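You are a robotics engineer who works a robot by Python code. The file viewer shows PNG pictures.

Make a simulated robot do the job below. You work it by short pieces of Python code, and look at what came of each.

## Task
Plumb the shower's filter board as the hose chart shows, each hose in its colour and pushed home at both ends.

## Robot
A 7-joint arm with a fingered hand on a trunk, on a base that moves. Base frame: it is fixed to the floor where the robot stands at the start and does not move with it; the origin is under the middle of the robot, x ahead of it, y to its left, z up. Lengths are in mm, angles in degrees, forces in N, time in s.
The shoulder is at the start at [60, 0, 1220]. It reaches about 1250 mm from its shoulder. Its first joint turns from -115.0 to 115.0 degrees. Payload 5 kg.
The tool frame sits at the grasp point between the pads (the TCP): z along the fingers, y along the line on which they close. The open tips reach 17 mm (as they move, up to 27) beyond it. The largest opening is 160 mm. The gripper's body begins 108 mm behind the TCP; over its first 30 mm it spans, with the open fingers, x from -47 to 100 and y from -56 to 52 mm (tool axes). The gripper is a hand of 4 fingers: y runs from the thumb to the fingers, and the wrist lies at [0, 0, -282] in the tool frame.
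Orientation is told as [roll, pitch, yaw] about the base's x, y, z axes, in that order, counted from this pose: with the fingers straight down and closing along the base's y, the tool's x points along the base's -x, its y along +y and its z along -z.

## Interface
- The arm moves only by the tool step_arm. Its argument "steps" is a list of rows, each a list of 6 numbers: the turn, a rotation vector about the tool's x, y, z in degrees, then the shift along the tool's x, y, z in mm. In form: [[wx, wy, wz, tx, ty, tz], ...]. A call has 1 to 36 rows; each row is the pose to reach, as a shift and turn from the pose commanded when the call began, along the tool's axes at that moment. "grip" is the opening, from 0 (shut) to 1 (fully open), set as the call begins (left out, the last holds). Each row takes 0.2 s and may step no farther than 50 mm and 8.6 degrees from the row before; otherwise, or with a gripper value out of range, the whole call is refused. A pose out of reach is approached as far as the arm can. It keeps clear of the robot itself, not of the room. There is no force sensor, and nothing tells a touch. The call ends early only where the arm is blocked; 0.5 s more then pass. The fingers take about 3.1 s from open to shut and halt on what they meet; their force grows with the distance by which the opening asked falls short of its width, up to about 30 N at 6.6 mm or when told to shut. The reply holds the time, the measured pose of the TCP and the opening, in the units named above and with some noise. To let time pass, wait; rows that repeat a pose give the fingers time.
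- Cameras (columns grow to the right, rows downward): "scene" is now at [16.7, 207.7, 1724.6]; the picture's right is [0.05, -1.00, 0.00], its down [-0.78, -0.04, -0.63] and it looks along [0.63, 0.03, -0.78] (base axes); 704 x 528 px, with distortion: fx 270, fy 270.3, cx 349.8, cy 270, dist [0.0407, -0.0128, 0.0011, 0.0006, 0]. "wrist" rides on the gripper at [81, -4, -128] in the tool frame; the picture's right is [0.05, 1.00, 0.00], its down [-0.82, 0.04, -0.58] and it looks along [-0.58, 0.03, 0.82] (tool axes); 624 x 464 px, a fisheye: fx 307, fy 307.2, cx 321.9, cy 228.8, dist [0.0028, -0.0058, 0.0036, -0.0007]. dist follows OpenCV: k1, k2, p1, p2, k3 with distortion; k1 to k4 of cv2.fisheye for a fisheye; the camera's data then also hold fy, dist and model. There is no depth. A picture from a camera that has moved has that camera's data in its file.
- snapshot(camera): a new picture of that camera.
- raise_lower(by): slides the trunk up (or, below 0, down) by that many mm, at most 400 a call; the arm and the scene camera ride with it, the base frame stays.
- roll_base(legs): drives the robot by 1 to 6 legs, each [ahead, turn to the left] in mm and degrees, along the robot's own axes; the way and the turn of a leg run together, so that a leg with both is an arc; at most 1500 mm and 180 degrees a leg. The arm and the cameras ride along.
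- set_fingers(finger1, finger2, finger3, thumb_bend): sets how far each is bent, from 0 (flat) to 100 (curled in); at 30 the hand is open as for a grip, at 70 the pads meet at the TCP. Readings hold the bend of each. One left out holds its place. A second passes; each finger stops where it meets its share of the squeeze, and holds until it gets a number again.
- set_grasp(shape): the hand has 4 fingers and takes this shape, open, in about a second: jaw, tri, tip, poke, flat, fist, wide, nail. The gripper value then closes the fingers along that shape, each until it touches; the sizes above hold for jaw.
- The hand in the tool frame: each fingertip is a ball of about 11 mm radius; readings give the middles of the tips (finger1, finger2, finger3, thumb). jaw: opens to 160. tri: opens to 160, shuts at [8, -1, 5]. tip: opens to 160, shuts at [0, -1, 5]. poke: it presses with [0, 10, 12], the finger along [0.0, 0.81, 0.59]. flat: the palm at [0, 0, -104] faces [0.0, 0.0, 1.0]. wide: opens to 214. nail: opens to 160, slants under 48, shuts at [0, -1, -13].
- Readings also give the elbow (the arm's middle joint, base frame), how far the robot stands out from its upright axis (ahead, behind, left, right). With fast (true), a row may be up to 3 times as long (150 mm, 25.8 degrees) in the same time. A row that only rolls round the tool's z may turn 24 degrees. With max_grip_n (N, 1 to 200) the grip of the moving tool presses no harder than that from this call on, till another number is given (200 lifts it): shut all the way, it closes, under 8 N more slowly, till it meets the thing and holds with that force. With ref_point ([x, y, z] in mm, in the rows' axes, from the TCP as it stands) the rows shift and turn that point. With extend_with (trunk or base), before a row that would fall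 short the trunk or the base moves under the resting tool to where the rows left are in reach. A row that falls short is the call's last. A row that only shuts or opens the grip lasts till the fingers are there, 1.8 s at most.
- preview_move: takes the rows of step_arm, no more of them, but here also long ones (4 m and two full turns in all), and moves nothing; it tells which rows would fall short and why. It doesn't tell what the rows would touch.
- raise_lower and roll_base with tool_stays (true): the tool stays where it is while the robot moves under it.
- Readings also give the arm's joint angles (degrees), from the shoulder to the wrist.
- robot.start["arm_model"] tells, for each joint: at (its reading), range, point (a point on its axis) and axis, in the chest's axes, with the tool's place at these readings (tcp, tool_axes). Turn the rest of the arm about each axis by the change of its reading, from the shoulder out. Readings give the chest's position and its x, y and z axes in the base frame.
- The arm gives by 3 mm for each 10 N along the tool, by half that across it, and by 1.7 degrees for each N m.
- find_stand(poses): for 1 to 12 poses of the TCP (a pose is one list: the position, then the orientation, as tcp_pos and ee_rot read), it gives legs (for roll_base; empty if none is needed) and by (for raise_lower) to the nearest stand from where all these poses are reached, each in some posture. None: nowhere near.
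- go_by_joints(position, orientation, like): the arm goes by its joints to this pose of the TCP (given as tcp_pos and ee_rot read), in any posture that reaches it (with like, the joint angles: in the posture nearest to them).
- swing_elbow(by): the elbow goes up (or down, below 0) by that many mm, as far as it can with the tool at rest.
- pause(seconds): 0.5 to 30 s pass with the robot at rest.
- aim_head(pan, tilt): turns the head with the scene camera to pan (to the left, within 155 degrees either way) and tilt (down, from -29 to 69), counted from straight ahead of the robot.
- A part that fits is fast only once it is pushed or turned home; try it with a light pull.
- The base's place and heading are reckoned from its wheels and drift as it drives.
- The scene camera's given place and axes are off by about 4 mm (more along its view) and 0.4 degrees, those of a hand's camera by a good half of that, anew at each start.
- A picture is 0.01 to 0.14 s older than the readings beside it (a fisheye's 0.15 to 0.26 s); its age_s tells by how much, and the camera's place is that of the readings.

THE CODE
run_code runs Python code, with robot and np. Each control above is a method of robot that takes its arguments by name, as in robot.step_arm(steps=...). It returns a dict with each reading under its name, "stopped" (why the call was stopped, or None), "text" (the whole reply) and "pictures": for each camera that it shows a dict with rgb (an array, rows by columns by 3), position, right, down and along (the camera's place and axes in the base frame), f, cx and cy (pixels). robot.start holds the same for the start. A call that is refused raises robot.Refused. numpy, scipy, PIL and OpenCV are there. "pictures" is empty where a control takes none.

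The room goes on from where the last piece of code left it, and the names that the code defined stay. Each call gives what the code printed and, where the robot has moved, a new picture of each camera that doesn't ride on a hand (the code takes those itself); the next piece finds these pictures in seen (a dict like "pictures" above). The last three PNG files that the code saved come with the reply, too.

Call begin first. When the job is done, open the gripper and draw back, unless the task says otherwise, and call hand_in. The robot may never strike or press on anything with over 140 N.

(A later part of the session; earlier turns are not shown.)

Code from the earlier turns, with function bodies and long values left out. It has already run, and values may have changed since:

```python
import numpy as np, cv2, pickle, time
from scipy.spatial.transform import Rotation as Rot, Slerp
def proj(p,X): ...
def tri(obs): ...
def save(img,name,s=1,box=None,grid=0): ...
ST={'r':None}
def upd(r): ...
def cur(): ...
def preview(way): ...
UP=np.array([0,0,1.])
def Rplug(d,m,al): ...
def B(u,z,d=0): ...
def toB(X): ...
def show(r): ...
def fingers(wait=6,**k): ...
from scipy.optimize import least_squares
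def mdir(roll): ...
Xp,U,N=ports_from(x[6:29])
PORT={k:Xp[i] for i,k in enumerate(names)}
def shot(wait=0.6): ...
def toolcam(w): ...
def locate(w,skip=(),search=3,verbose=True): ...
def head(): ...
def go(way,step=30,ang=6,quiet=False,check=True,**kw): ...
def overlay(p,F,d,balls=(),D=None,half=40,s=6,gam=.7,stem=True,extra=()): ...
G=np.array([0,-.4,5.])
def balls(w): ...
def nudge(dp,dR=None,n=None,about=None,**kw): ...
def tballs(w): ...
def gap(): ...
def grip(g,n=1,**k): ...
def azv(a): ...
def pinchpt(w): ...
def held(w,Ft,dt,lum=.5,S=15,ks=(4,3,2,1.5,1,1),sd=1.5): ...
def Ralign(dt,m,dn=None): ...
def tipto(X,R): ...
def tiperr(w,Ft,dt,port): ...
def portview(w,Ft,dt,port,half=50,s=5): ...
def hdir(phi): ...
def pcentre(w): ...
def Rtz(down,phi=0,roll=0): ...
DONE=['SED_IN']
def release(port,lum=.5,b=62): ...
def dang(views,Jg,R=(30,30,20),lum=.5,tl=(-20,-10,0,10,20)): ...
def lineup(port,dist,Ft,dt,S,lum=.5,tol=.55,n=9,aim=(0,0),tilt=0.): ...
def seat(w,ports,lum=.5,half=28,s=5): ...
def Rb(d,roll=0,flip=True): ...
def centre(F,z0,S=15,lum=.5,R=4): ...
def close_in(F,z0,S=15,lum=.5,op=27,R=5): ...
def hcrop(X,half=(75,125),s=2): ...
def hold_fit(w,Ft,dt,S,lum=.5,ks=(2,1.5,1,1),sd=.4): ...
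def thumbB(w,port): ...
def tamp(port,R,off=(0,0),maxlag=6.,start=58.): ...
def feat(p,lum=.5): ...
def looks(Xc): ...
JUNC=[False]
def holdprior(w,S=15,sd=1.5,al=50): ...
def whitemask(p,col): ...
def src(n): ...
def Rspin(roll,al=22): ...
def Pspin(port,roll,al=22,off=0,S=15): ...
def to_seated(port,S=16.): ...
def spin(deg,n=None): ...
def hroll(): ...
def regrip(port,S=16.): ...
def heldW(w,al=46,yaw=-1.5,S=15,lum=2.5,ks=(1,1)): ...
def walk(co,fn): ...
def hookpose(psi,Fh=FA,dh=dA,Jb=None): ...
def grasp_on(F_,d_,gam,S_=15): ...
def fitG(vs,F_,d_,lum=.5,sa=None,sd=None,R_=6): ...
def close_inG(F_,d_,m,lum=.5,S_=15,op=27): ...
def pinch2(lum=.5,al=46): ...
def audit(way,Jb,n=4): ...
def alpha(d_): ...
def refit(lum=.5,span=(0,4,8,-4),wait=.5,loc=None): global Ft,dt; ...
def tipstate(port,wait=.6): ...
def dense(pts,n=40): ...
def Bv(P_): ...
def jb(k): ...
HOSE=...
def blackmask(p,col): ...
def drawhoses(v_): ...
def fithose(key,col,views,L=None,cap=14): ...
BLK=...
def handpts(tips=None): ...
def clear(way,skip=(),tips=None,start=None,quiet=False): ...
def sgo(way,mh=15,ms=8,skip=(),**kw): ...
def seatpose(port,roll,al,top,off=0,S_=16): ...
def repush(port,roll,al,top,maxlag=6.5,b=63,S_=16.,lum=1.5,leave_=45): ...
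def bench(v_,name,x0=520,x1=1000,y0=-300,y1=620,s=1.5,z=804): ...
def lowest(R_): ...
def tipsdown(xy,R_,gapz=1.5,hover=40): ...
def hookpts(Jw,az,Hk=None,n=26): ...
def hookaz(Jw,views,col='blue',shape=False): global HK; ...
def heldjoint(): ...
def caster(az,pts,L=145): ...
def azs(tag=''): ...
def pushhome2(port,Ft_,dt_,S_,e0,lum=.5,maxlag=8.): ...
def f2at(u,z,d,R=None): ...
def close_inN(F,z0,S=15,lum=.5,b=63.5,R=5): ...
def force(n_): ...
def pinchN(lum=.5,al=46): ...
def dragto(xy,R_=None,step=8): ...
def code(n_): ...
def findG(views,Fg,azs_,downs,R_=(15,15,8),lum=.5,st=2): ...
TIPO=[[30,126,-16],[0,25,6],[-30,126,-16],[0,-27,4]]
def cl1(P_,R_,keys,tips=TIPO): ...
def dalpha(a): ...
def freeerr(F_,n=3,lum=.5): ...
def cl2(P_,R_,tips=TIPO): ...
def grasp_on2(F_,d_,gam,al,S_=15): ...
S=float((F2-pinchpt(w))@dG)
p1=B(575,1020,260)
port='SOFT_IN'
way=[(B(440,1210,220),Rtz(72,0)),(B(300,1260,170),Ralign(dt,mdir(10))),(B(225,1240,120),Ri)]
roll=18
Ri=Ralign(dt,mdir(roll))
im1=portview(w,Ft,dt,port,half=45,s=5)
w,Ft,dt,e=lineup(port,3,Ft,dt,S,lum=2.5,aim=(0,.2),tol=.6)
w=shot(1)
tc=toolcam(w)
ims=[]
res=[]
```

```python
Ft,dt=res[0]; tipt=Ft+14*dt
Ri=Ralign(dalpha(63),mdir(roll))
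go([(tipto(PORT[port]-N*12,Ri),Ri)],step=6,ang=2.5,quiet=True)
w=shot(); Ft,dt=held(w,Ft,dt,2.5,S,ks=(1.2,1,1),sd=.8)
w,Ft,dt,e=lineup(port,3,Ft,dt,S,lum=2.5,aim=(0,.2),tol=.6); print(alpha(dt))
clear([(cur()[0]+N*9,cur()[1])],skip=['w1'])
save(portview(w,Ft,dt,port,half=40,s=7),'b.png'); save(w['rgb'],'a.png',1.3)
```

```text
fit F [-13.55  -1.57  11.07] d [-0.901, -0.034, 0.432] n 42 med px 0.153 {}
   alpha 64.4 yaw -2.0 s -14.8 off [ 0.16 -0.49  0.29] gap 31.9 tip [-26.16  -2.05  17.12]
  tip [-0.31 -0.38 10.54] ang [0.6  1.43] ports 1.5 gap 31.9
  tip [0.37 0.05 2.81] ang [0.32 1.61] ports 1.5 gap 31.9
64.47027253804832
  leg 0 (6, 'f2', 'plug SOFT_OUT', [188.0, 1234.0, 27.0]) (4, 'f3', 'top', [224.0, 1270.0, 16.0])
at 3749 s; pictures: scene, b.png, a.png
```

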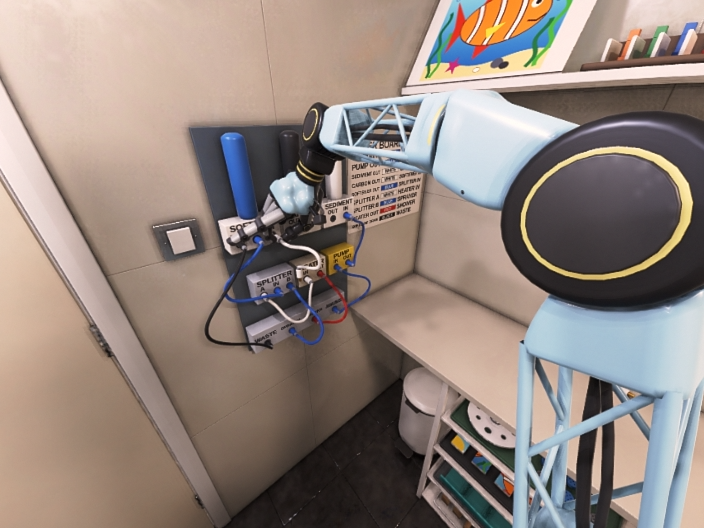

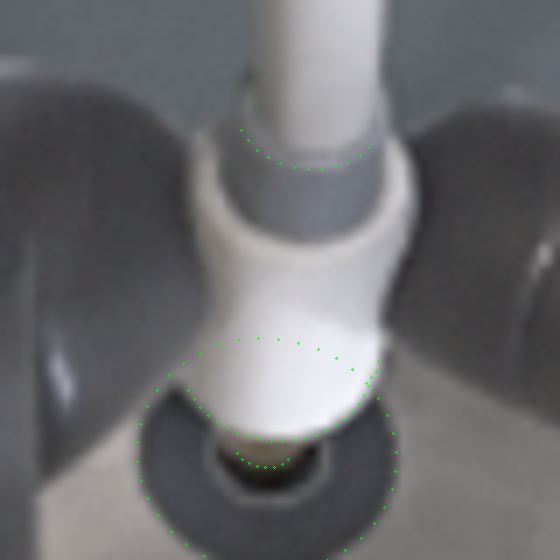

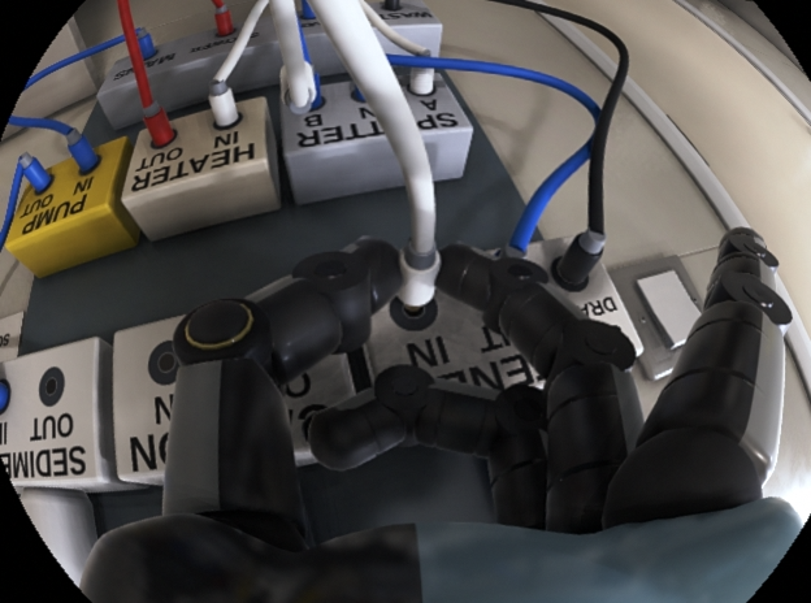

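```python
def lookp(lum=2.5,pred=None):
    global Ft,dt
    w_=locate(shot(),skip=[port]+DONE,verbose=False)
    if pred is not None: dt=dalpha(pred); Ft=pcentre(w_)+S*dt
    Ft,dt=hold_fit(w_,Ft,dt,S,lum,ks=(1.2,1,1),sd=.8); e_,an=tiperr(w_,Ft,dt,port)
    print('  tip',e_,'ang',an,'alpha %.1f gap %.1f'%(alpha(dt),gap()),w_.get('nports')); return w_,e_,an
def pivot(deg):
    p0,R_=cur(); c=pcentre({'tips':np.array(ST['r']['fingertips'])})
    ax=R_[:,1]; dR=Rot.from_rotvec(ax*np.radians(deg)).as_matrix()
    if (dR@R_[:,2])@N<R_[:,2]@N: dR=dR.T
    nudge([0,0,0],dR,about=c)
ims=[]
for k in range(3):
    nudge(N*3.3); w,e,an=lookp(); ims.append(portview(w,Ft,dt,port,half=40,s=4))
if e[2]<-4.5:
    for k in range(4):
        a0=alpha(dt); pivot(3); w,e,an=lookp(pred=a0-2.5); ims.append(portview(w,Ft,dt,port,half=40,s=4))
while len(ims)%4: ims.append(ims[0]*0)
save(np.vstack([np.hstack(ims[i:i+4]) for i in range(0,len(ims),4)]),'a.png')
```

```text
tip [0.38 0.08 0.4 ] ang [0.23 1.71] alpha 64.5 gap 31.9 1
  tip [-0.16  0.74 -3.98] ang [-0.6  3.2] alpha 65.7 gap 31.9 1
  tip [-0.04  0.72 -4.93] ang [-0.8  2. ] alpha 64.5 gap 31.9 1
  tip [-0.13  0.83 -5.02] ang [-0.53  3.18] alpha 63.2 gap 31.9 1
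  tip [-0.21  0.84 -5.16] ang [0.45 3.39] alpha 60.8 gap 31.9 1
  tip [ 0.23  1.09 -6.09] ang [1.41 4.91] alpha 59.3 gap 31.9 1
  tip [-0.22  1.03 -6.21] ang [1.73 5.65] alpha 57.4 gap 31.9 1
at 3759 s; pictures: scene, a.png
```

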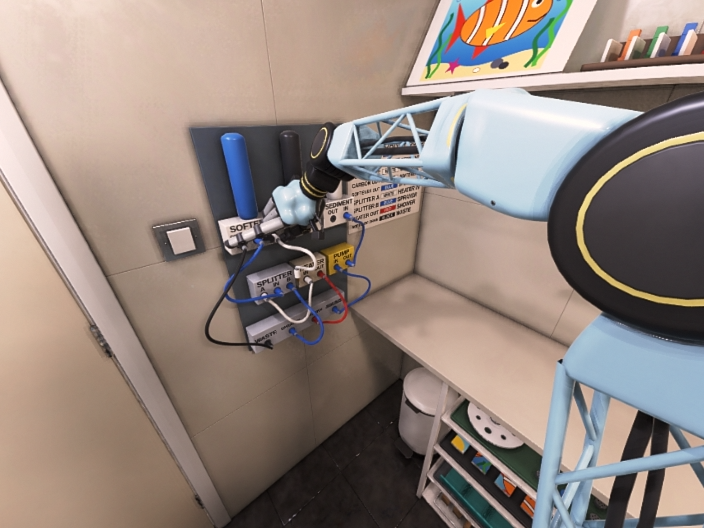

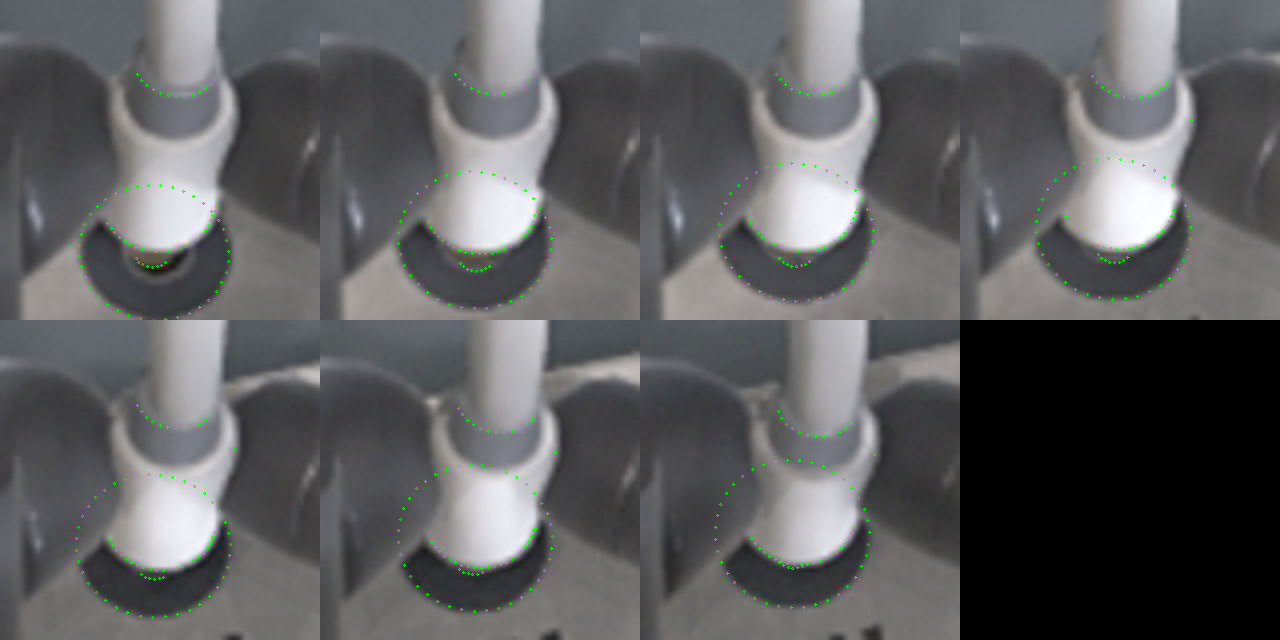

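```python
nudge(mdir(roll)*1.6); w,e,an=lookp(pred=alpha(dt)-2)
ok,w,Ft,dt,lag=pushhome2(port,Ft,dt,S,e[2],2.5); print(ok,lag); save(w['rgb'],'b.png',1.3)
```

```text
tip [-0.06  1.02 -6.5 ] ang [1.45 3.91] alpha 55.7 gap 31.9 1
  cmd 3.0 lag 1.5 hand [-0.12  1.69 -7.99] seen [-0.52  0.93 -8.4 ] ang [0.85 2.82] gap 31.9 np 1
  cmd 6.0 lag 2.6 hand [ 0.1   1.55 -9.87] seen [ -0.09   0.9  -10.25] ang [1.42 2.95] gap 31.9 np 1
  cmd 8.2 lag 3.5 hand [  0.86   2.18 -11.15] seen [  0.35   0.76 -11.55] ang [0.87 1.26] gap 31.9 np 1
  cmd 10.4 lag 3.2 hand [  0.42   1.97 -13.71] seen [  0.04   0.7  -14.12] ang [1.18 1.53] gap 31.9 np 1
  cmd 12.6 lag 4.1 hand [  0.69   1.86 -15.  ] seen [  0.15   0.71 -15.41] ang [0.93 1.58] gap 31.9 np 1
  cmd 14.8 lag 6.2 hand [  0.27   1.95 -15.11] seen [ -0.32   0.87 -15.54] ang [1.18 1.73] gap 31.9 np 1
  cmd 17.0 lag 8.1 hand [  0.38   1.78 -15.4 ] seen [  0.18   0.56 -15.8 ] ang [1.16 1.55] gap 31.9 np 1
  cmd 7.1 lag -1.4 hand [  0.29   2.45 -15.03] seen [  0.35   0.92 -15.62] ang [0.72 1.9 ] gap 31.7 np 1
  pull test: fast 0.37
  cmd 14.5 lag 5.7 hand [  0.18   2.16 -15.3 ] seen [  0.04   0.59 -15.88] ang [0.76 1.32] gap 31.7 np 1
True 5.7326885686349485
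at 3772 s; pictures: scene, a.png, b.png
```

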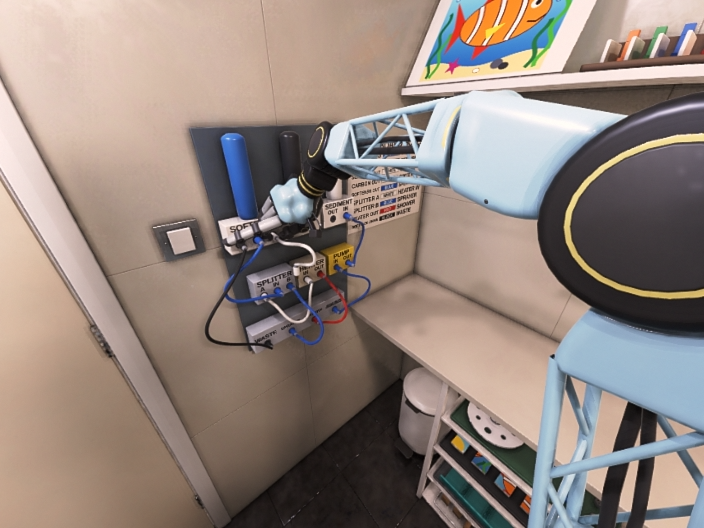

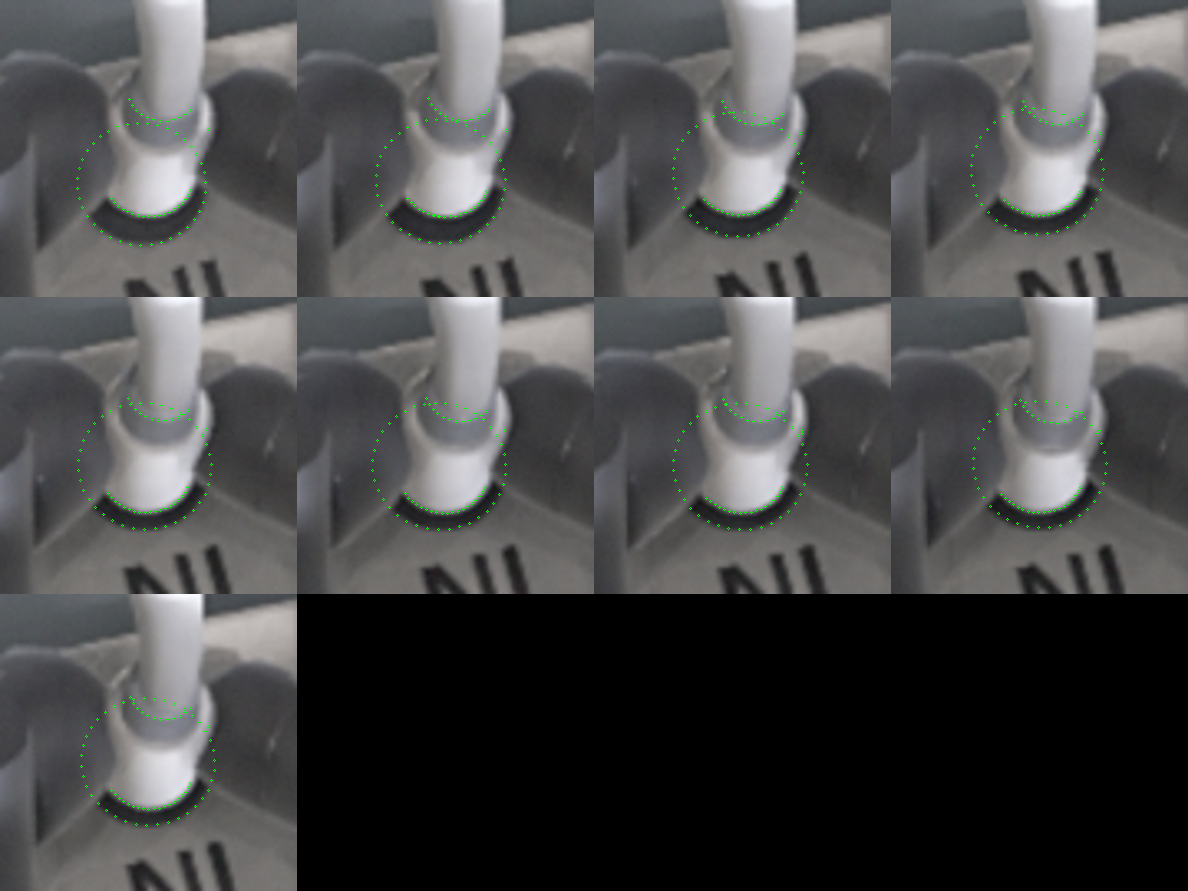

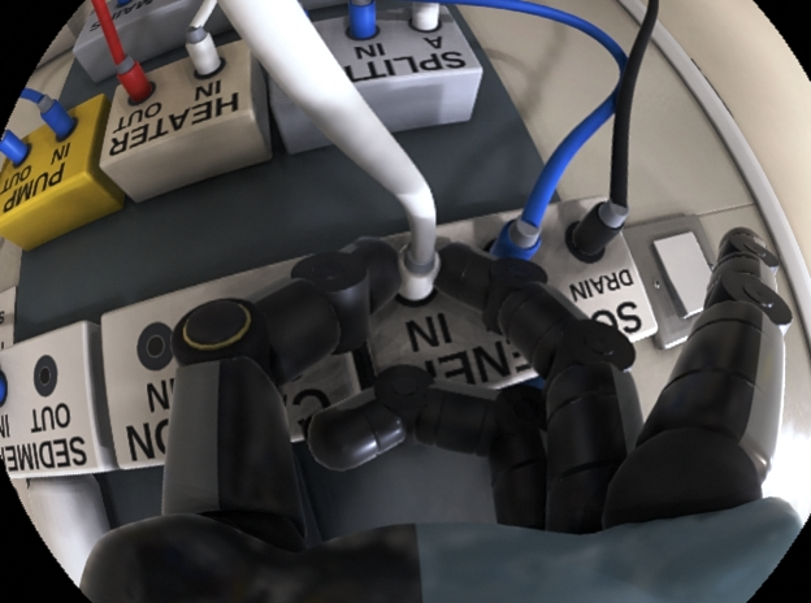

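```python
im=release(port,1.5,b=64)
nudge(mdir(roll)*16-N*4,n=4); nudge(mdir(roll)*12-N*14,n=3); nudge(-N*40+UP*15,n=4)
fingers(finger2=45,thumb_bend=45)
go([(B(265,1265,110),Rtz(58,5,0))],step=15,quiet=True); w0=locate(shot(1),skip=DONE); imS=seat(w0,['SOFT_IN','SOFT_OUT'],s=6)
go([(B(320,1245,150),Rtz(58,20,0))],step=15,quiet=True); w=locate(shot(1),skip=DONE); h=head()
save(np.hstack([w0['rgb'],w['rgb']]),'a.png',1.3,None,50); save(h['rgb'],'b.png',7,(250,215,350,305),10); save(imS,'c.png')
```

```text
seated front face [-0.01  0.3  -0.37] ang [2.07 0.65]
ports 1 corr [-0.49 -0.21 -0.58 -0.03  0.01  0.02] res 0.013
SOFT_IN front face [ 0.   0.1 -1.4] ang [3.5 2.7] view angle 28
SOFT_OUT front face [0.  0.  0.9] ang [-0.2  1.3] view angle 33
ports 2 corr [-0.17 -0.4  -0.39 -0.02  0.    0.01] res 0.029
at 3784 s; pictures: scene, a.png, b.png, c.png
```

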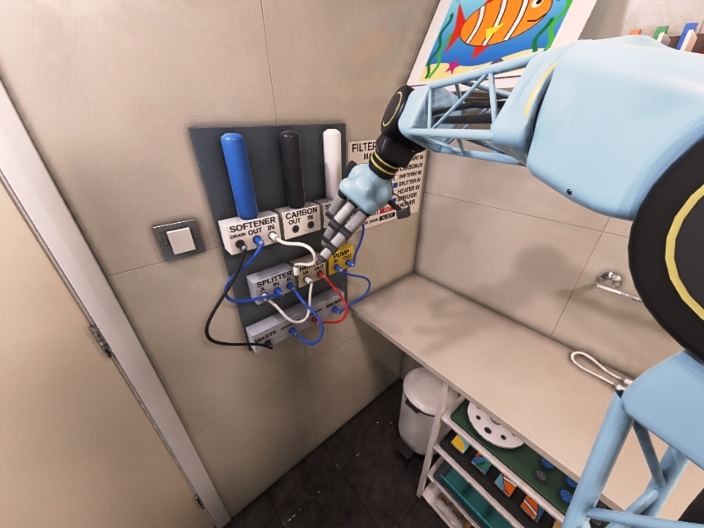

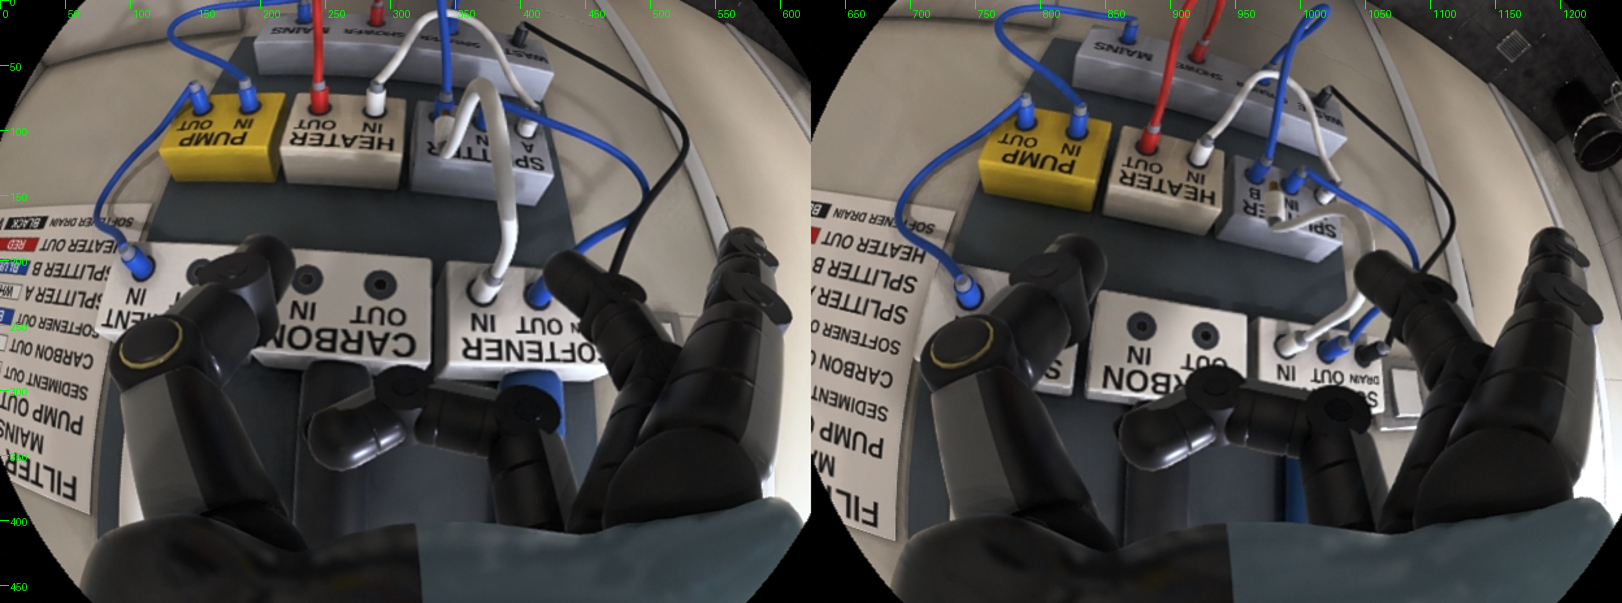

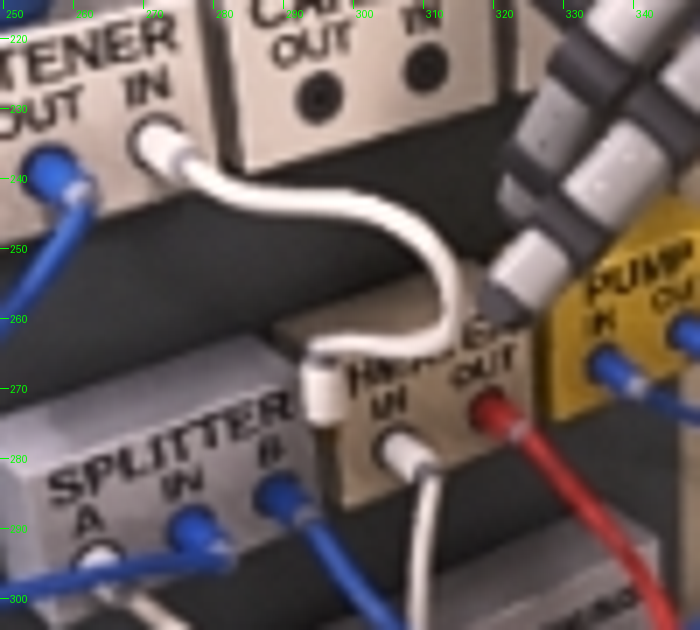

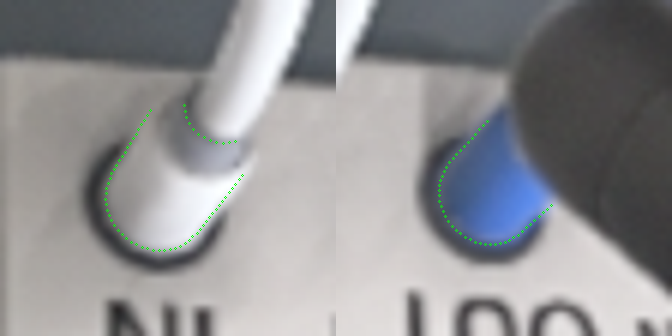

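```python
J,rr=tri([(w0,(343,116)),(w,(357,172)),(h,(294.8,264.3))]); print(toB(J),rr)
Fd,dd=dang([w0,w,h],J,R=(6,6,6),tl=(-10,0,10),lum=1.2)
Ap,rr=tri([(w0,(372,62)),(w,(410,160)),(h,(313,261))]); print(toB(Ap),rr)
jb_=toB(Fd-32*dd)
HOSE['w1']=np.array([[209,1220,32],[206,1214,70],[218,1205,112],[228,1172,140],[230,1140,125],(jb_+[230,1140,125])/2,jb_])
fithose('w1','white',[w0,w,h],L=255)
save(np.hstack([drawhoses(w0),drawhoses(w)]),'a.png',1.3); save(drawhoses(h),'b.png',7,(250,215,350,305))
```

```text
[ 241.32 1137.63   46.64] [0.36 1.13 0.46]
fit F [ 284.36  533.11 1109.13] d [-0.089, 0.224, -0.971] n 250 med px 0.347 {}
score 8.29 F [ 240.98 1109.13   46.24] joint [ 244.38 1140.19   53.16] d [-0.11 -0.22 -0.97]
[ 245.05 1182.33  138.37] [5.49 3.75 1.25]
w1 [[209.0, 1220.0, 32.0], [211.0, 1222.0, 75.0], [222.0, 1229.0, 96.0], [212.0, 1174.0, 117.0], [240.0, 1118.0, 136.0], [240.0, 1160.0, 113.0], [244.0, 1140.0, 53.0]] len 319
at 3784 s; pictures: a.png, b.png
```

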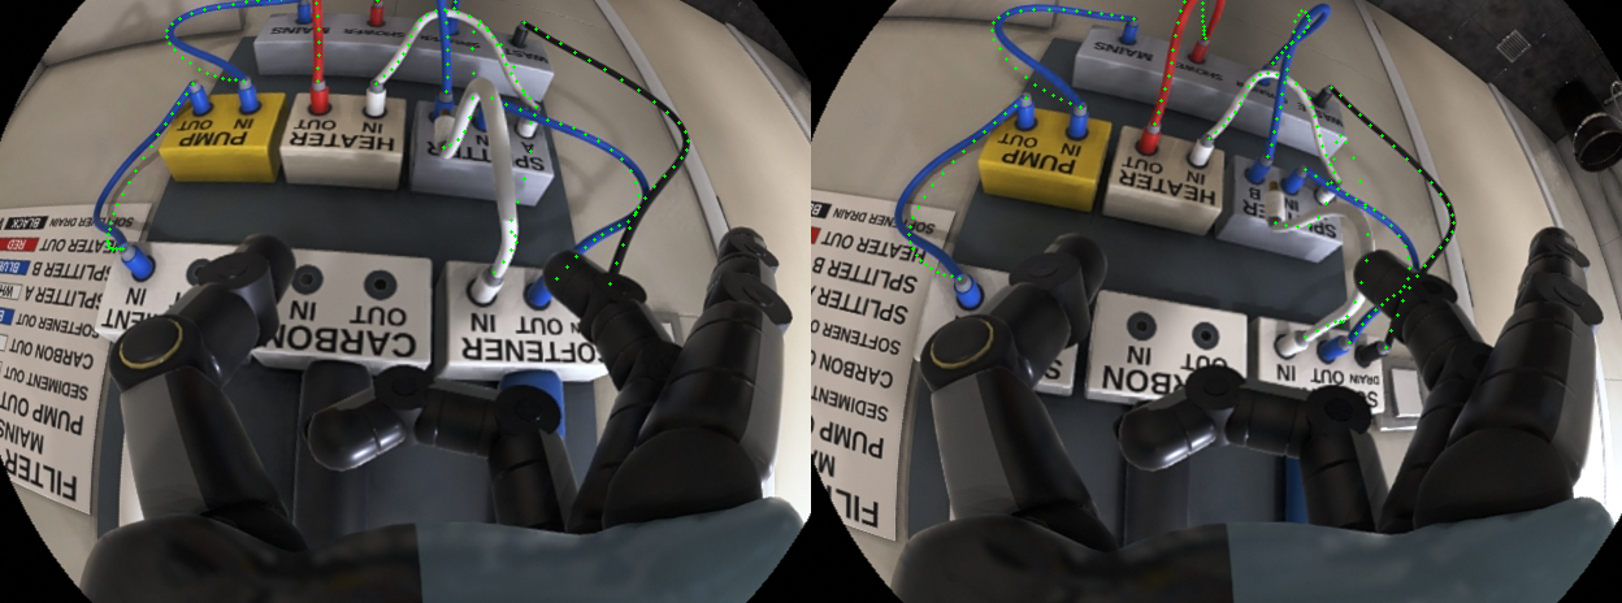

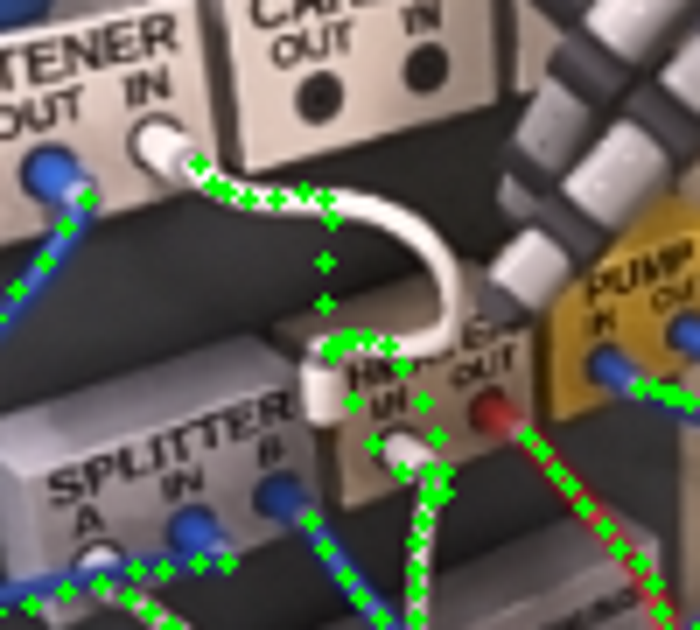

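```python
def fitpoly(key,P0,views,polys,L=None):
    P0=np.array(P0,float); Q=[dense(np.c_[np.array(q,float),np.zeros(len(q))],200)[:,:2] for q in polys]
    def res(x):
        P_=P0.copy(); P_[1:-1]=x.reshape(-1,3); X=Bv(dense(P_,40)); r_=[]
        for v_,q in zip(views,Q):
            D_=np.linalg.norm(proj(v_,X)[:,None]-q[None],axis=2); r_+= [D_.min(1),D_.min(0)[::8]*.4]
        ds=np.linalg.norm(np.diff(P_,axis=0),axis=1)
        return np.r_[np.concatenate(r_),(P_-P0).ravel()/40,(ds-ds.mean())/10,np.diff(P_,2,axis=0).ravel()/25]
    x=least_squares(res,P0[1:-1].ravel(),x_scale=5,diff_step=1e-3,loss='soft_l1',f_scale=2).x
    P_=P0.copy(); P_[1:-1]=x.reshape(-1,3); HOSE[key]=P_; print(P_.round(0).tolist(),'len %.0f'%np.linalg.norm(np.diff(dense(P_),axis=0),axis=1).sum(),'res %.2f'%np.abs(res(x)[:150]).mean())
fitpoly('w1',[[209,1220,32],[208,1218,65],[220,1225,105],[235,1210,140],[242,1175,138],[241,1152,95],[241,1139,47]],[w0,w,h],
 [[(381,216),(390,190),(389,160),(387,120),(382,85),(372,62),(360,75),(350,100),(343,116)],
  [(381,261),(400,250),(420,235),(430,215),(429,185),(422,166),(405,160),(385,167),(357,172)],
  [(275,238),(280,241.5),(288,243),(298,243.5),(307,247),(312.5,254),(313,261),(308,264),(301,263.5),(294.8,264.3)]])
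Fd=B(241,1108,46.5)
def cl3(P_,R_,keys,own,tips):
    nm,Pt,rr=handpts(tips); X=toB(P_+Pt@R_.T); out=[]
    for k in keys:
        C=dense(HOSE[k],80)
        if k==own: C=C[:-4]
        D_=np.linalg.norm(X[:,None]-C[None],axis=2).min(1)-rr-4; j=D_.argmin(); out.append('%s %d %s'%(k,round(D_[j]),nm[j]))
    for k in ('top','mid','wall'):
        b=BLK[k]; lo,hi=np.array(b[0::2]),np.array(b[1::2]); D_=np.linalg.norm(np.maximum(np.maximum(lo-X,X-hi),0),axis=1)-rr; j=D_.argmin(); out.append('%s %d %s'%(k,round(D_[j]),nm[j]))
    return out
for al in (52,58,64,70):
    for ph in (30,38,46,54):
        R_=Rplug(-UP,-hdir(ph),al); P_=Fd+UP*15-R_@G; print(al,ph,cl3(P_,R_,['w1','red'],'w1',TIPO))
```

```text
[[209.0, 1220.0, 32.0], [211.0, 1222.0, 60.0], [224.0, 1228.0, 99.0], [239.0, 1222.0, 142.0], [242.0, 1181.0, 139.0], [244.0, 1161.0, 96.0], [241.0, 1139.0, 47.0]] len 264 res 0.99
52 30 ['w1 -11 thumb', 'red 53 f3', 'top 13 f1', 'mid 5 f3', 'wall 30 f1']
52 38 ['w1 -15 thumb', 'red 58 f3', 'top 7 f1', 'mid -2 f3', 'wall 15 f1']
52 46 ['w1 -14 thumb', 'red 65 f3', 'top 1 f1', 'mid -2 f3', 'wall 2 f1']
52 54 ['w1 -9 thumb', 'red 71 f3', 'top -4 f1', 'mid -2 f3', 'wall -9 f1']
58 30 ['w1 -12 thumb', 'red 50 f3', 'top 17 f1', 'mid 2 f3', 'wall 33 f1']
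58 38 ['w1 -11 thumb', 'red 54 f3', 'top 12 f1', 'mid -5 f3', 'wall 18 f1']
58 46 ['w1 -7 thumb', 'red 60 f3', 'top 7 f1', 'mid -5 f3', 'wall 5 f1']
58 54 ['w1 -3 thumb', 'red 66 f3', 'top 2 f1', 'mid -5 f3', 'wall -7 f1']
64 30 ['w1 -4 thumb', 'red 47 f3', 'top 22 f1', 'mid 0 f3', 'wall 36 f1']
64 38 ['w1 -2 thumb', 'red 51 f3', 'top 16 f1', 'mid -9 f3', 'wall 21 f1']
64 46 ['w1 0 thumb', 'red 55 f3', 'top 11 f1', 'mid -9 f3', 'wall 8 f1']
64 54 ['w1 3 thumb', 'red 60 f3', 'top 7 f1', 'mid -9 f3', 'wall -4 f1']
70 30 ['w1 5 thumb', 'red 43 f3', 'top 25 f1', 'mid -3 f3', 'wall 40 f1']
70 38 ['w1 6 thumb', 'red 46 f3', 'top 21 f1', 'mid -12 f3', 'wall 24 f1']
70 46 ['w1 7 thumb', 'red 50 f3', 'top 17 f1', 'mid -12 f3', 'wall 10 f1']
70 54 ['w1 9 thumb', 'red 54 f3', 'top 13 f1', 'mid -12 f3', 'wall -2 f1']
at 3784 s; pictures: none, as the robot has not moved
```

```python
BLK.update({'cartB':(142,192,1272,1510,-70,-6),'cartK':(279,329,1272,1510,-70,-6),'cartW':(409,459,1272,1510,-70,-6)})
def Rtilt(ph,al,tl):
    h_=hdir(ph); R_=Rplug(-UP,-h_,al); dR=Rot.from_rotvec(h_*np.radians(tl)).as_matrix()
    if (dR@R_[:,1])[2]*tl<0: dR=dR.T
    return dR@R_
for al,ph,tl in ((64,30,5),(64,36,6),(62,36,7),(62,42,7),(66,30,5),(60,45,8)):
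    R_=Rtilt(ph,al,tl); P_=Fd+UP*15-R_@G; print(al,ph,tl,cl3(P_,R_,['w1','red'],'w1',TIPO))
TF2=[[30,126,-16],[0.1,15.5,4.4],[-30,126,-16],[0.2,-16.7,2.9]]
for r_ in (30,38,45,52):
    R_=Ralign(dalpha(66),mdir(r_)); tp=np.array([0,-.5,4.])+29*dalpha(66); print(r_,end=''); clear([(PORT['CARB_OUT']+N*14-R_@tp,R_)],start=(PORT['CARB_OUT']-N*30-R_@tp,R_),tips=TF2)
```

```text
64 30 5 ['w1 0 thumb', 'red 57 f3', 'top 13 f1', 'mid 6 f3', 'wall 38 f1']
64 36 6 ['w1 2 thumb', 'red 61 f3', 'top 8 f1', 'mid 5 f3', 'wall 27 f1']
62 36 7 ['w1 0 thumb', 'red 65 f3', 'top 6 f1', 'mid 8 f3', 'wall 27 f1']
62 42 7 ['w1 2 thumb', 'red 67 f3', 'top 3 f1', 'mid 8 f3', 'wall 17 f1']
66 30 5 ['w1 3 thumb', 'red 56 f3', 'top 14 f1', 'mid 5 f3', 'wall 39 f1']
60 45 8 ['w1 1 thumb', 'red 72 f3', 'top -2 f1', 'mid 11 f3', 'wall 12 f1']
30  leg 0 (34, 'f2', 'w1', [254.0, 1250.0, 58.0]) (-6, 'f3', 'cartB', [182.0, 1308.0, -0.0])
38  leg 0 (38, 'f2', 'plug SOFT_IN', [262.0, 1241.0, 19.0]) (-5, 'f3', 'cartB', [196.0, 1321.0, -0.0])
45  leg 0 (39, 'f2', 'plug SOFT_IN', [267.0, 1231.0, 24.0]) (2, 'thumb', 'top', [291.0, 1209.0, 15.0])
52  leg 0 (41, 'f2', 'plug SOFT_IN', [268.0, 1232.0, 15.0]) (2, 'thumb', 'top', [289.0, 1208.0, 15.0])
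at 3784 s; pictures: none, as the robot has not moved
```

```python
hh=hdir(33); Rg=Rtilt(33,65,5.5); P=Fd+UP*15-Rg@G
way=[(B(370,1215,185),Rtz(48,20,10)),(B(375,1190,175),Rtz(38,25,95)),(B(350,1165,160),Rtz(30,30,170))]
clear(way); sgo(way,step=18,ang=7)
upd(robot.set_grasp(shape='tip')); grip(32/160,3,max_grip_n=200); upd(robot.pause(seconds=1.5)); show(ST['r'])
way=[(P-hh*75+UP*22,Rg),(P-hh*42+UP*2,Rg)]; clear(way); print(preview(way+[(P,Rg)])[:120])
sgo(way[:1],step=12,mh=8); w1=locate(shot(1),skip=DONE,verbose=False)
sgo(way[1:],step=10,mh=5); w2=locate(shot(1),skip=DONE,verbose=False)
F,dd=dang([w1,w2,h],Fd+UP*32,R=(6,6,6),tl=(-10,0,10),lum=1.2)
save(np.hstack([overlay(v_,F,dd,balls(v_),half=40,s=6) for v_ in (w1,w2)]),'b.png'); save(w2['rgb'],'a.png',1.3); print(ST['r']['joint angles'])
```

```text
leg 0 (28, 'f2', 'w1', [269.0, 1236.0, 173.0]) (121, 'thumb', 'top', [384.0, 1237.0, 134.0])
  leg 1 (53, 'f1', 'w1', [262.0, 1274.0, 183.0]) (115, 'f1', 'top', [330.0, 1302.0, 123.0])
  leg 2 (44, 'f1', 'blueS', [448.0, 1218.0, 91.0]) (75, 'f1', 'top', [424.0, 1255.0, 87.0])
tip 31.4 [1.0, 62.0, 2.0, 62.0] [[29.6, 124.7, -14.7], [-0.4, 26.1, 6.7], [-30.0, 124.1, -15.1], [-0.7, -29.6, 4.3]]
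  leg 0 (13, 'thumb', 'w1', [258.0, 1142.0, 126.0]) (36, 'f1', 'top', [386.0, 1192.0, 48.0])
  leg 1 (13, 'thumb', 'w1', [253.0, 1137.0, 119.0]) (22, 'f1', 'top', [368.0, 1172.0, 20.0])
every row is in reach
fingertips at the last pose, as now bent (base frame): [[394.0, 586.0, 1169.0], [307.0, 546.0, 112
fit F [ 284.74  531.46 1109.38] d [0.007, 0.026, -1.0] n 258 med px 0.31 {}
score 9.5 F [ 241.5  1109.38   47.85] joint [ 241.34 1141.37   48.71] d [ 0.   -0.03 -1.  ]
[17.4, 9.1, 27.9, 113.1, 76.7, 50.9, -26.5]
at 3802 s; pictures: scene, b.png, a.png
```

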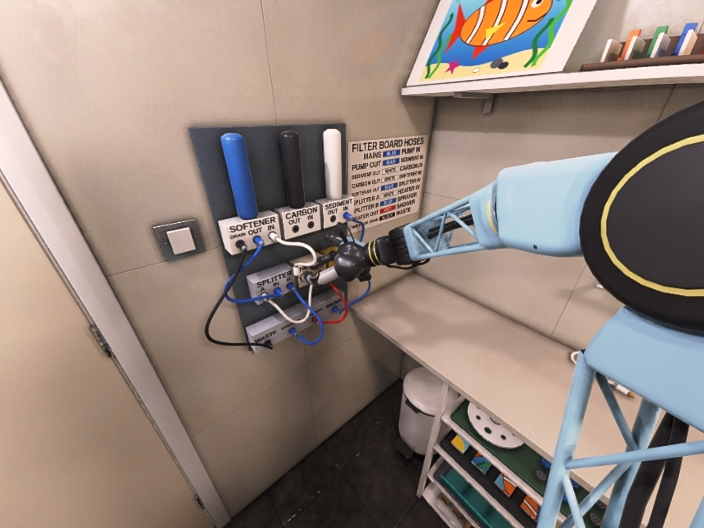

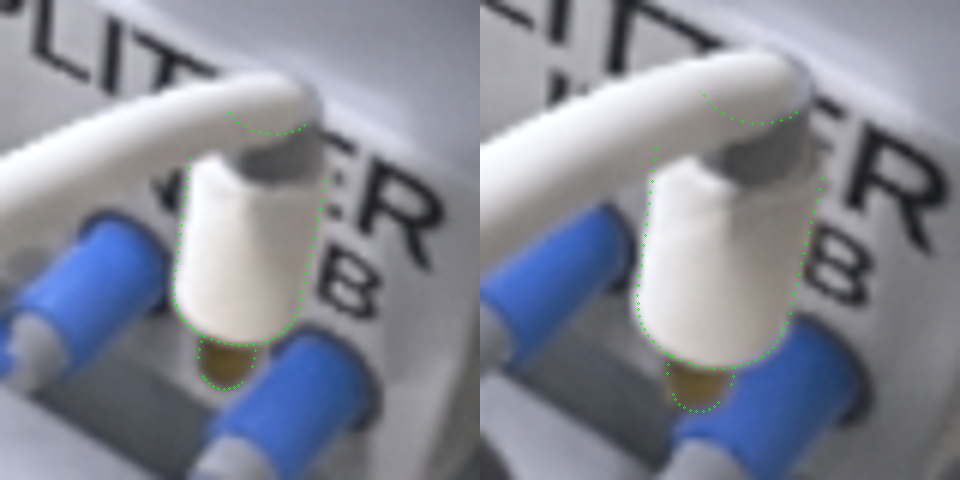

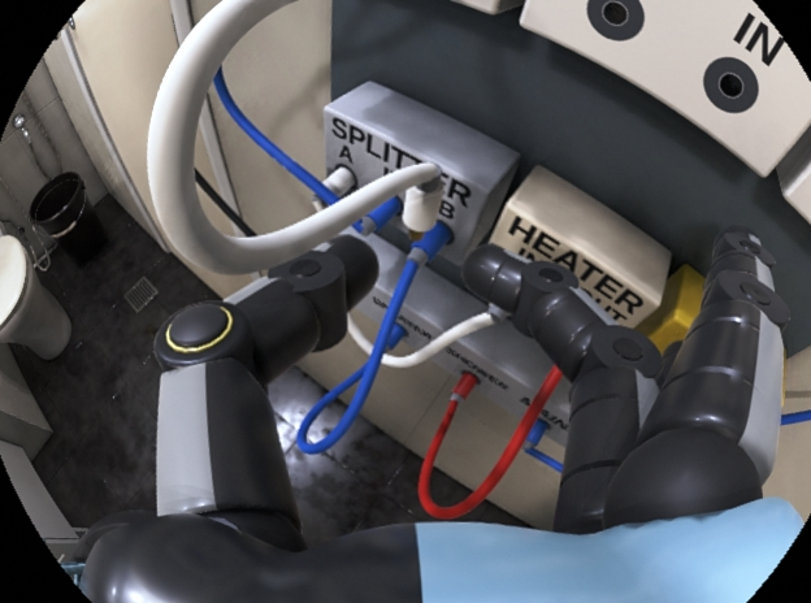

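```python
w,F2,d=close_in(F,F[2],lum=1.2); print(toB(F2)); em=freeerr(F2,2,lum=1.2)
save(overlay(w,F2,d,balls(w),half=50,s=5),'c.png'); save(w['rgb'],'a.png',1.3); save(hcrop(B(290,1150,60),(55,45),7),'b.png')
```

```text
fit F [ 286.54  530.6  1112.98] d [-0.0, 0.01, -1.0] n 82 med px 0.259 {}
fit F [ 286.04  532.33 1110.32] d [0.002, -0.006, -1.0] n 78 med px 0.19 {}
  err [ 1.82  0.75 -2.62]
fit F [ 286.99  531.69 1110.4 ] d [0.005, -0.003, -1.0] n 76 med px 0.175 {}
  err [-0.73  0.52 -0.06]
fit F [ 286.48  531.99 1110.33] d [0.002, -0.003, -1.0] n 76 med px 0.187 {}
  err [0.31 0.07 0.22]
[ 243.19 1110.33   47.19]
[[0.35, 0.08, 0.14], [0.25, 0.06, 0.29]]
at 3812 s; pictures: scene, c.png, a.png, b.png
```

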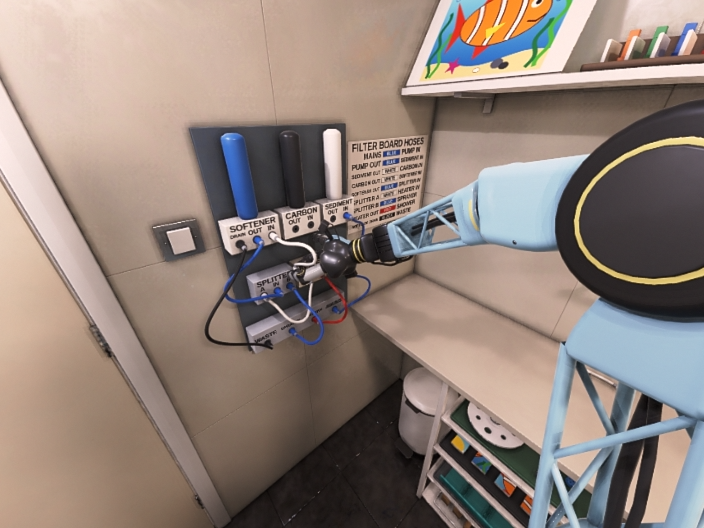

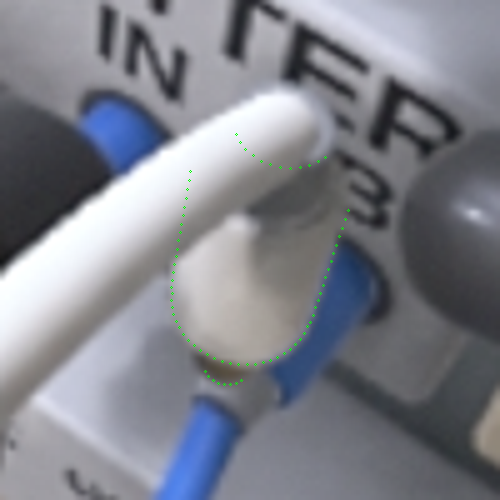

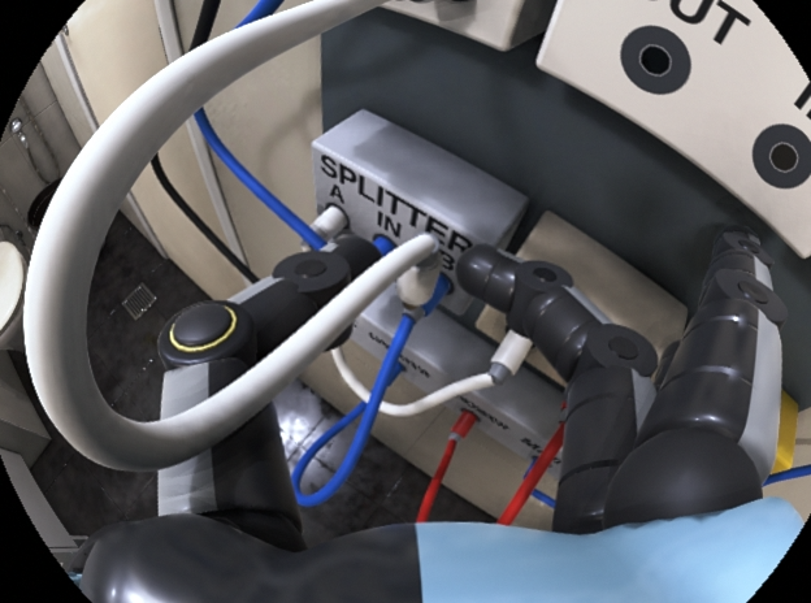

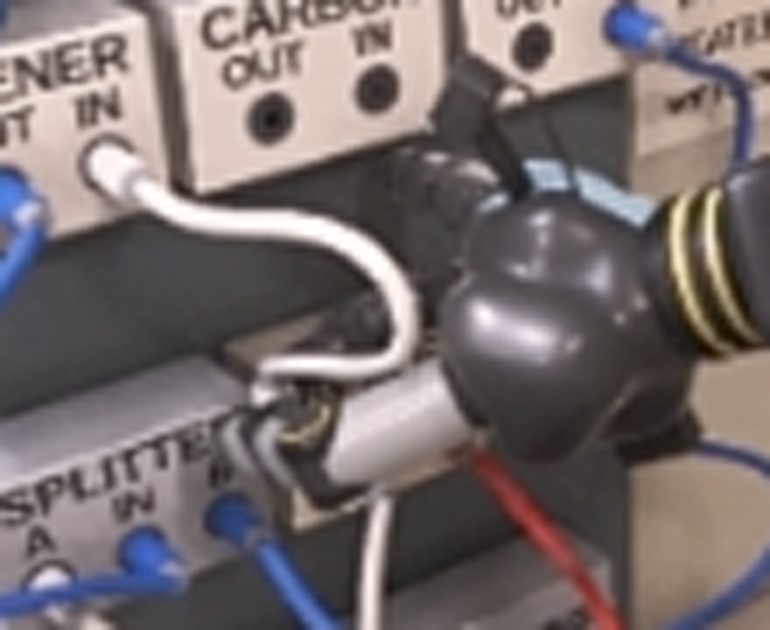

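```python
T26=[[30,95,4],[0,15,5],[-30,95,4],[0,-17,3]]
p_,R_=cur(); print(cl3(p_,R_,['w1'],'w1',T26),cl3(p_,R_,['w1'],'w1',TIPO))
Rg2=Rtilt(30,65,7.5); P2=p_+R_@G-Rg2@G; print(cl3(P2,Rg2,['w1'],'w1',T26),cl3(P2,Rg2,['w1'],'w1',TIPO))
nudge([0,0,0],Rg2@R_.T,about=G); hh=hdir(30); Rg=Rg2
w,F2,d=centre(F2,F[2]+.5,15,1.2,4); S=float(pinchpt(w)[2]-F2[2]); print(S)
w,Ft,dt=pinch2(2.5,al=66); save(w['rgb'],'a.png',1.2); save(overlay(toolcam(w),Ft,dt,tballs(w),half=45,s=5),'c.png')
```

```text
['w1 0 thumb', 'top 18 f1', 'mid -4 f3', 'wall 35 f1'] ['w1 1 thumb', 'top 9 f1', 'mid 5 f3', 'wall 34 f1']
['w1 1 thumb', 'top 17 f1', 'mid 2 f3', 'wall 40 f1'] ['w1 2 thumb', 'top 7 f1', 'mid 13 f3', 'wall 41 f1']
fit F [ 285.87  532.58 1109.11] d [-0.002, 0.0, -1.0] n 78 med px 0.208 {}
  err [ 1.59 -0.17 -0.9 ]
fit F [ 285.96  532.   1109.97] d [-0.003, -0.0, -1.0] n 76 med px 0.17 {}
  err [-0.54 -1.1   0.68]
14.320819625809236
tip 13.9 [27.0, 69.0, 27.0, 66.0] [[30.1, 95.1, 3.8], [-0.1, 14.0, 5.4], [-30.1, 95.3, 3.9], [-0.3, -18.1, 3.3]]
fit F [-13.59  -1.3    9.53] d [-0.92, 0.031, 0.39] n 48 med px 0.177 {}
   alpha 67.1 yaw 1.8 s -14.3 off [-0.24 -1.03 -0.48] gap 32.2 tip [-26.47  -0.87  14.98]
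at 3820 s; pictures: scene, a.png, c.png
```

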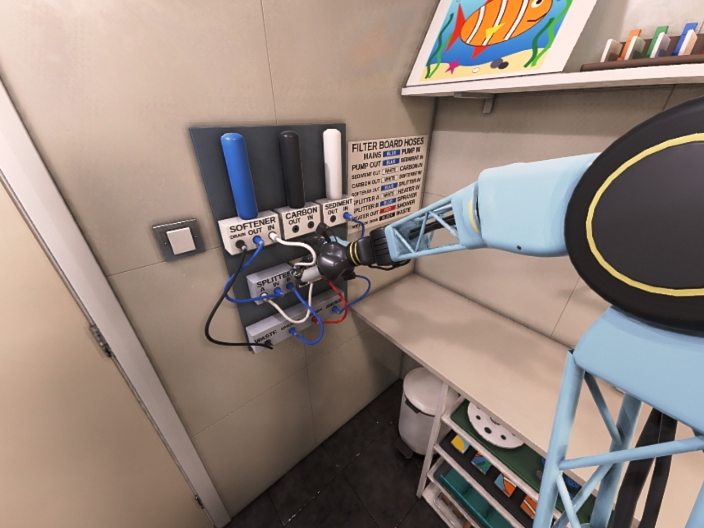

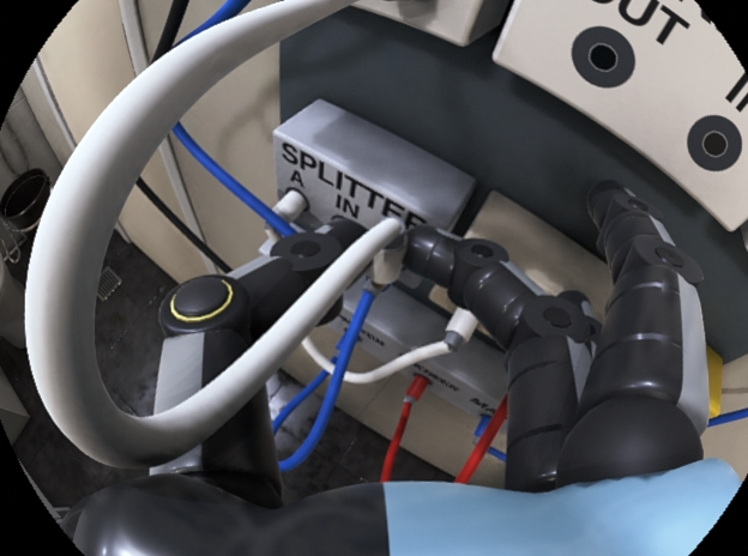

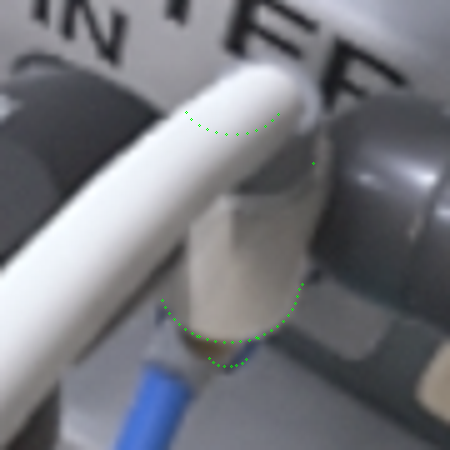

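```python
port='CARB_OUT'; roll=47
Ri=Ralign(dt,mdir(roll)); tipt=Ft+14*dt
way=[(B(280,1128,100),Rg),(B(315,1145,125),Rtz(26,42,140)),(B(325,1185,115),Rtz(33,52,85)),(tipto(PORT[port]-N*60+U*12,Ri),Ri)]
clear(way,skip=['w1']); print(preview(way+[(tipto(PORT[port]+N*14,Ri),Ri)])[:200]); print([round(np.degrees(Rot.from_matrix(a[1].T@b[1]).magnitude())) for a,b in zip(way[:-1],way[1:])])
ims=[];hs=[]
for wp in way:
    sgo([wp],skip=['w1'],step=8,ang=4,mh=10,ms=-1 if wp is way[0] else 8); w=shot(); ims.append(w['rgb']); hs.append(hcrop(B(280,1200,90),(60,50),3.5)); print(gap())
save(np.vstack([np.hstack(ims[:2]),np.hstack(ims[2:])]),'a.png'); save(np.hstack(hs),'b.png'); print(ST['r']['joint angles'])
```

```text
leg 0 (41, 'f3', 'plug HEAT_OUT', [339.0, 1110.0, 16.0]) (6, 'f3', 'mid', [339.0, 1110.0, 16.0])
  leg 1 (60, 'f3', 'plug HEAT_OUT', [372.0, 1119.0, 56.0]) (32, 'f1', 'top', [345.0, 1186.0, 42.0])
  leg 2 (76, 'f3', 'plug SED_IN', [379.0, 1192.0, 73.0]) (32, 'f3', 'top', [349.0, 1212.0, 44.0])
  leg 3 (68, 'f3', 'plug SOFT_IN', [254.0, 1288.0, 59.0]) (49, 'f3', 'top', [263.0, 1283.0, 60.0])
every row is in reach
fingertips at the last pose, as now bent (base frame): [[248.0, 542.0, 1285.0], [312.0, 562.0, 1231.0], [270.0, 595.0, 1299.0], [335.0, 559.0, 1209.0]]
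[41, 61, 20]
32.169239966154
32.169239966154
32.169239966154
32.169239966154
[16.4, 21.0, 31.9, 78.7, 40.5, 81.9, -110.1]
at 3833 s; pictures: scene, a.png, b.png
```

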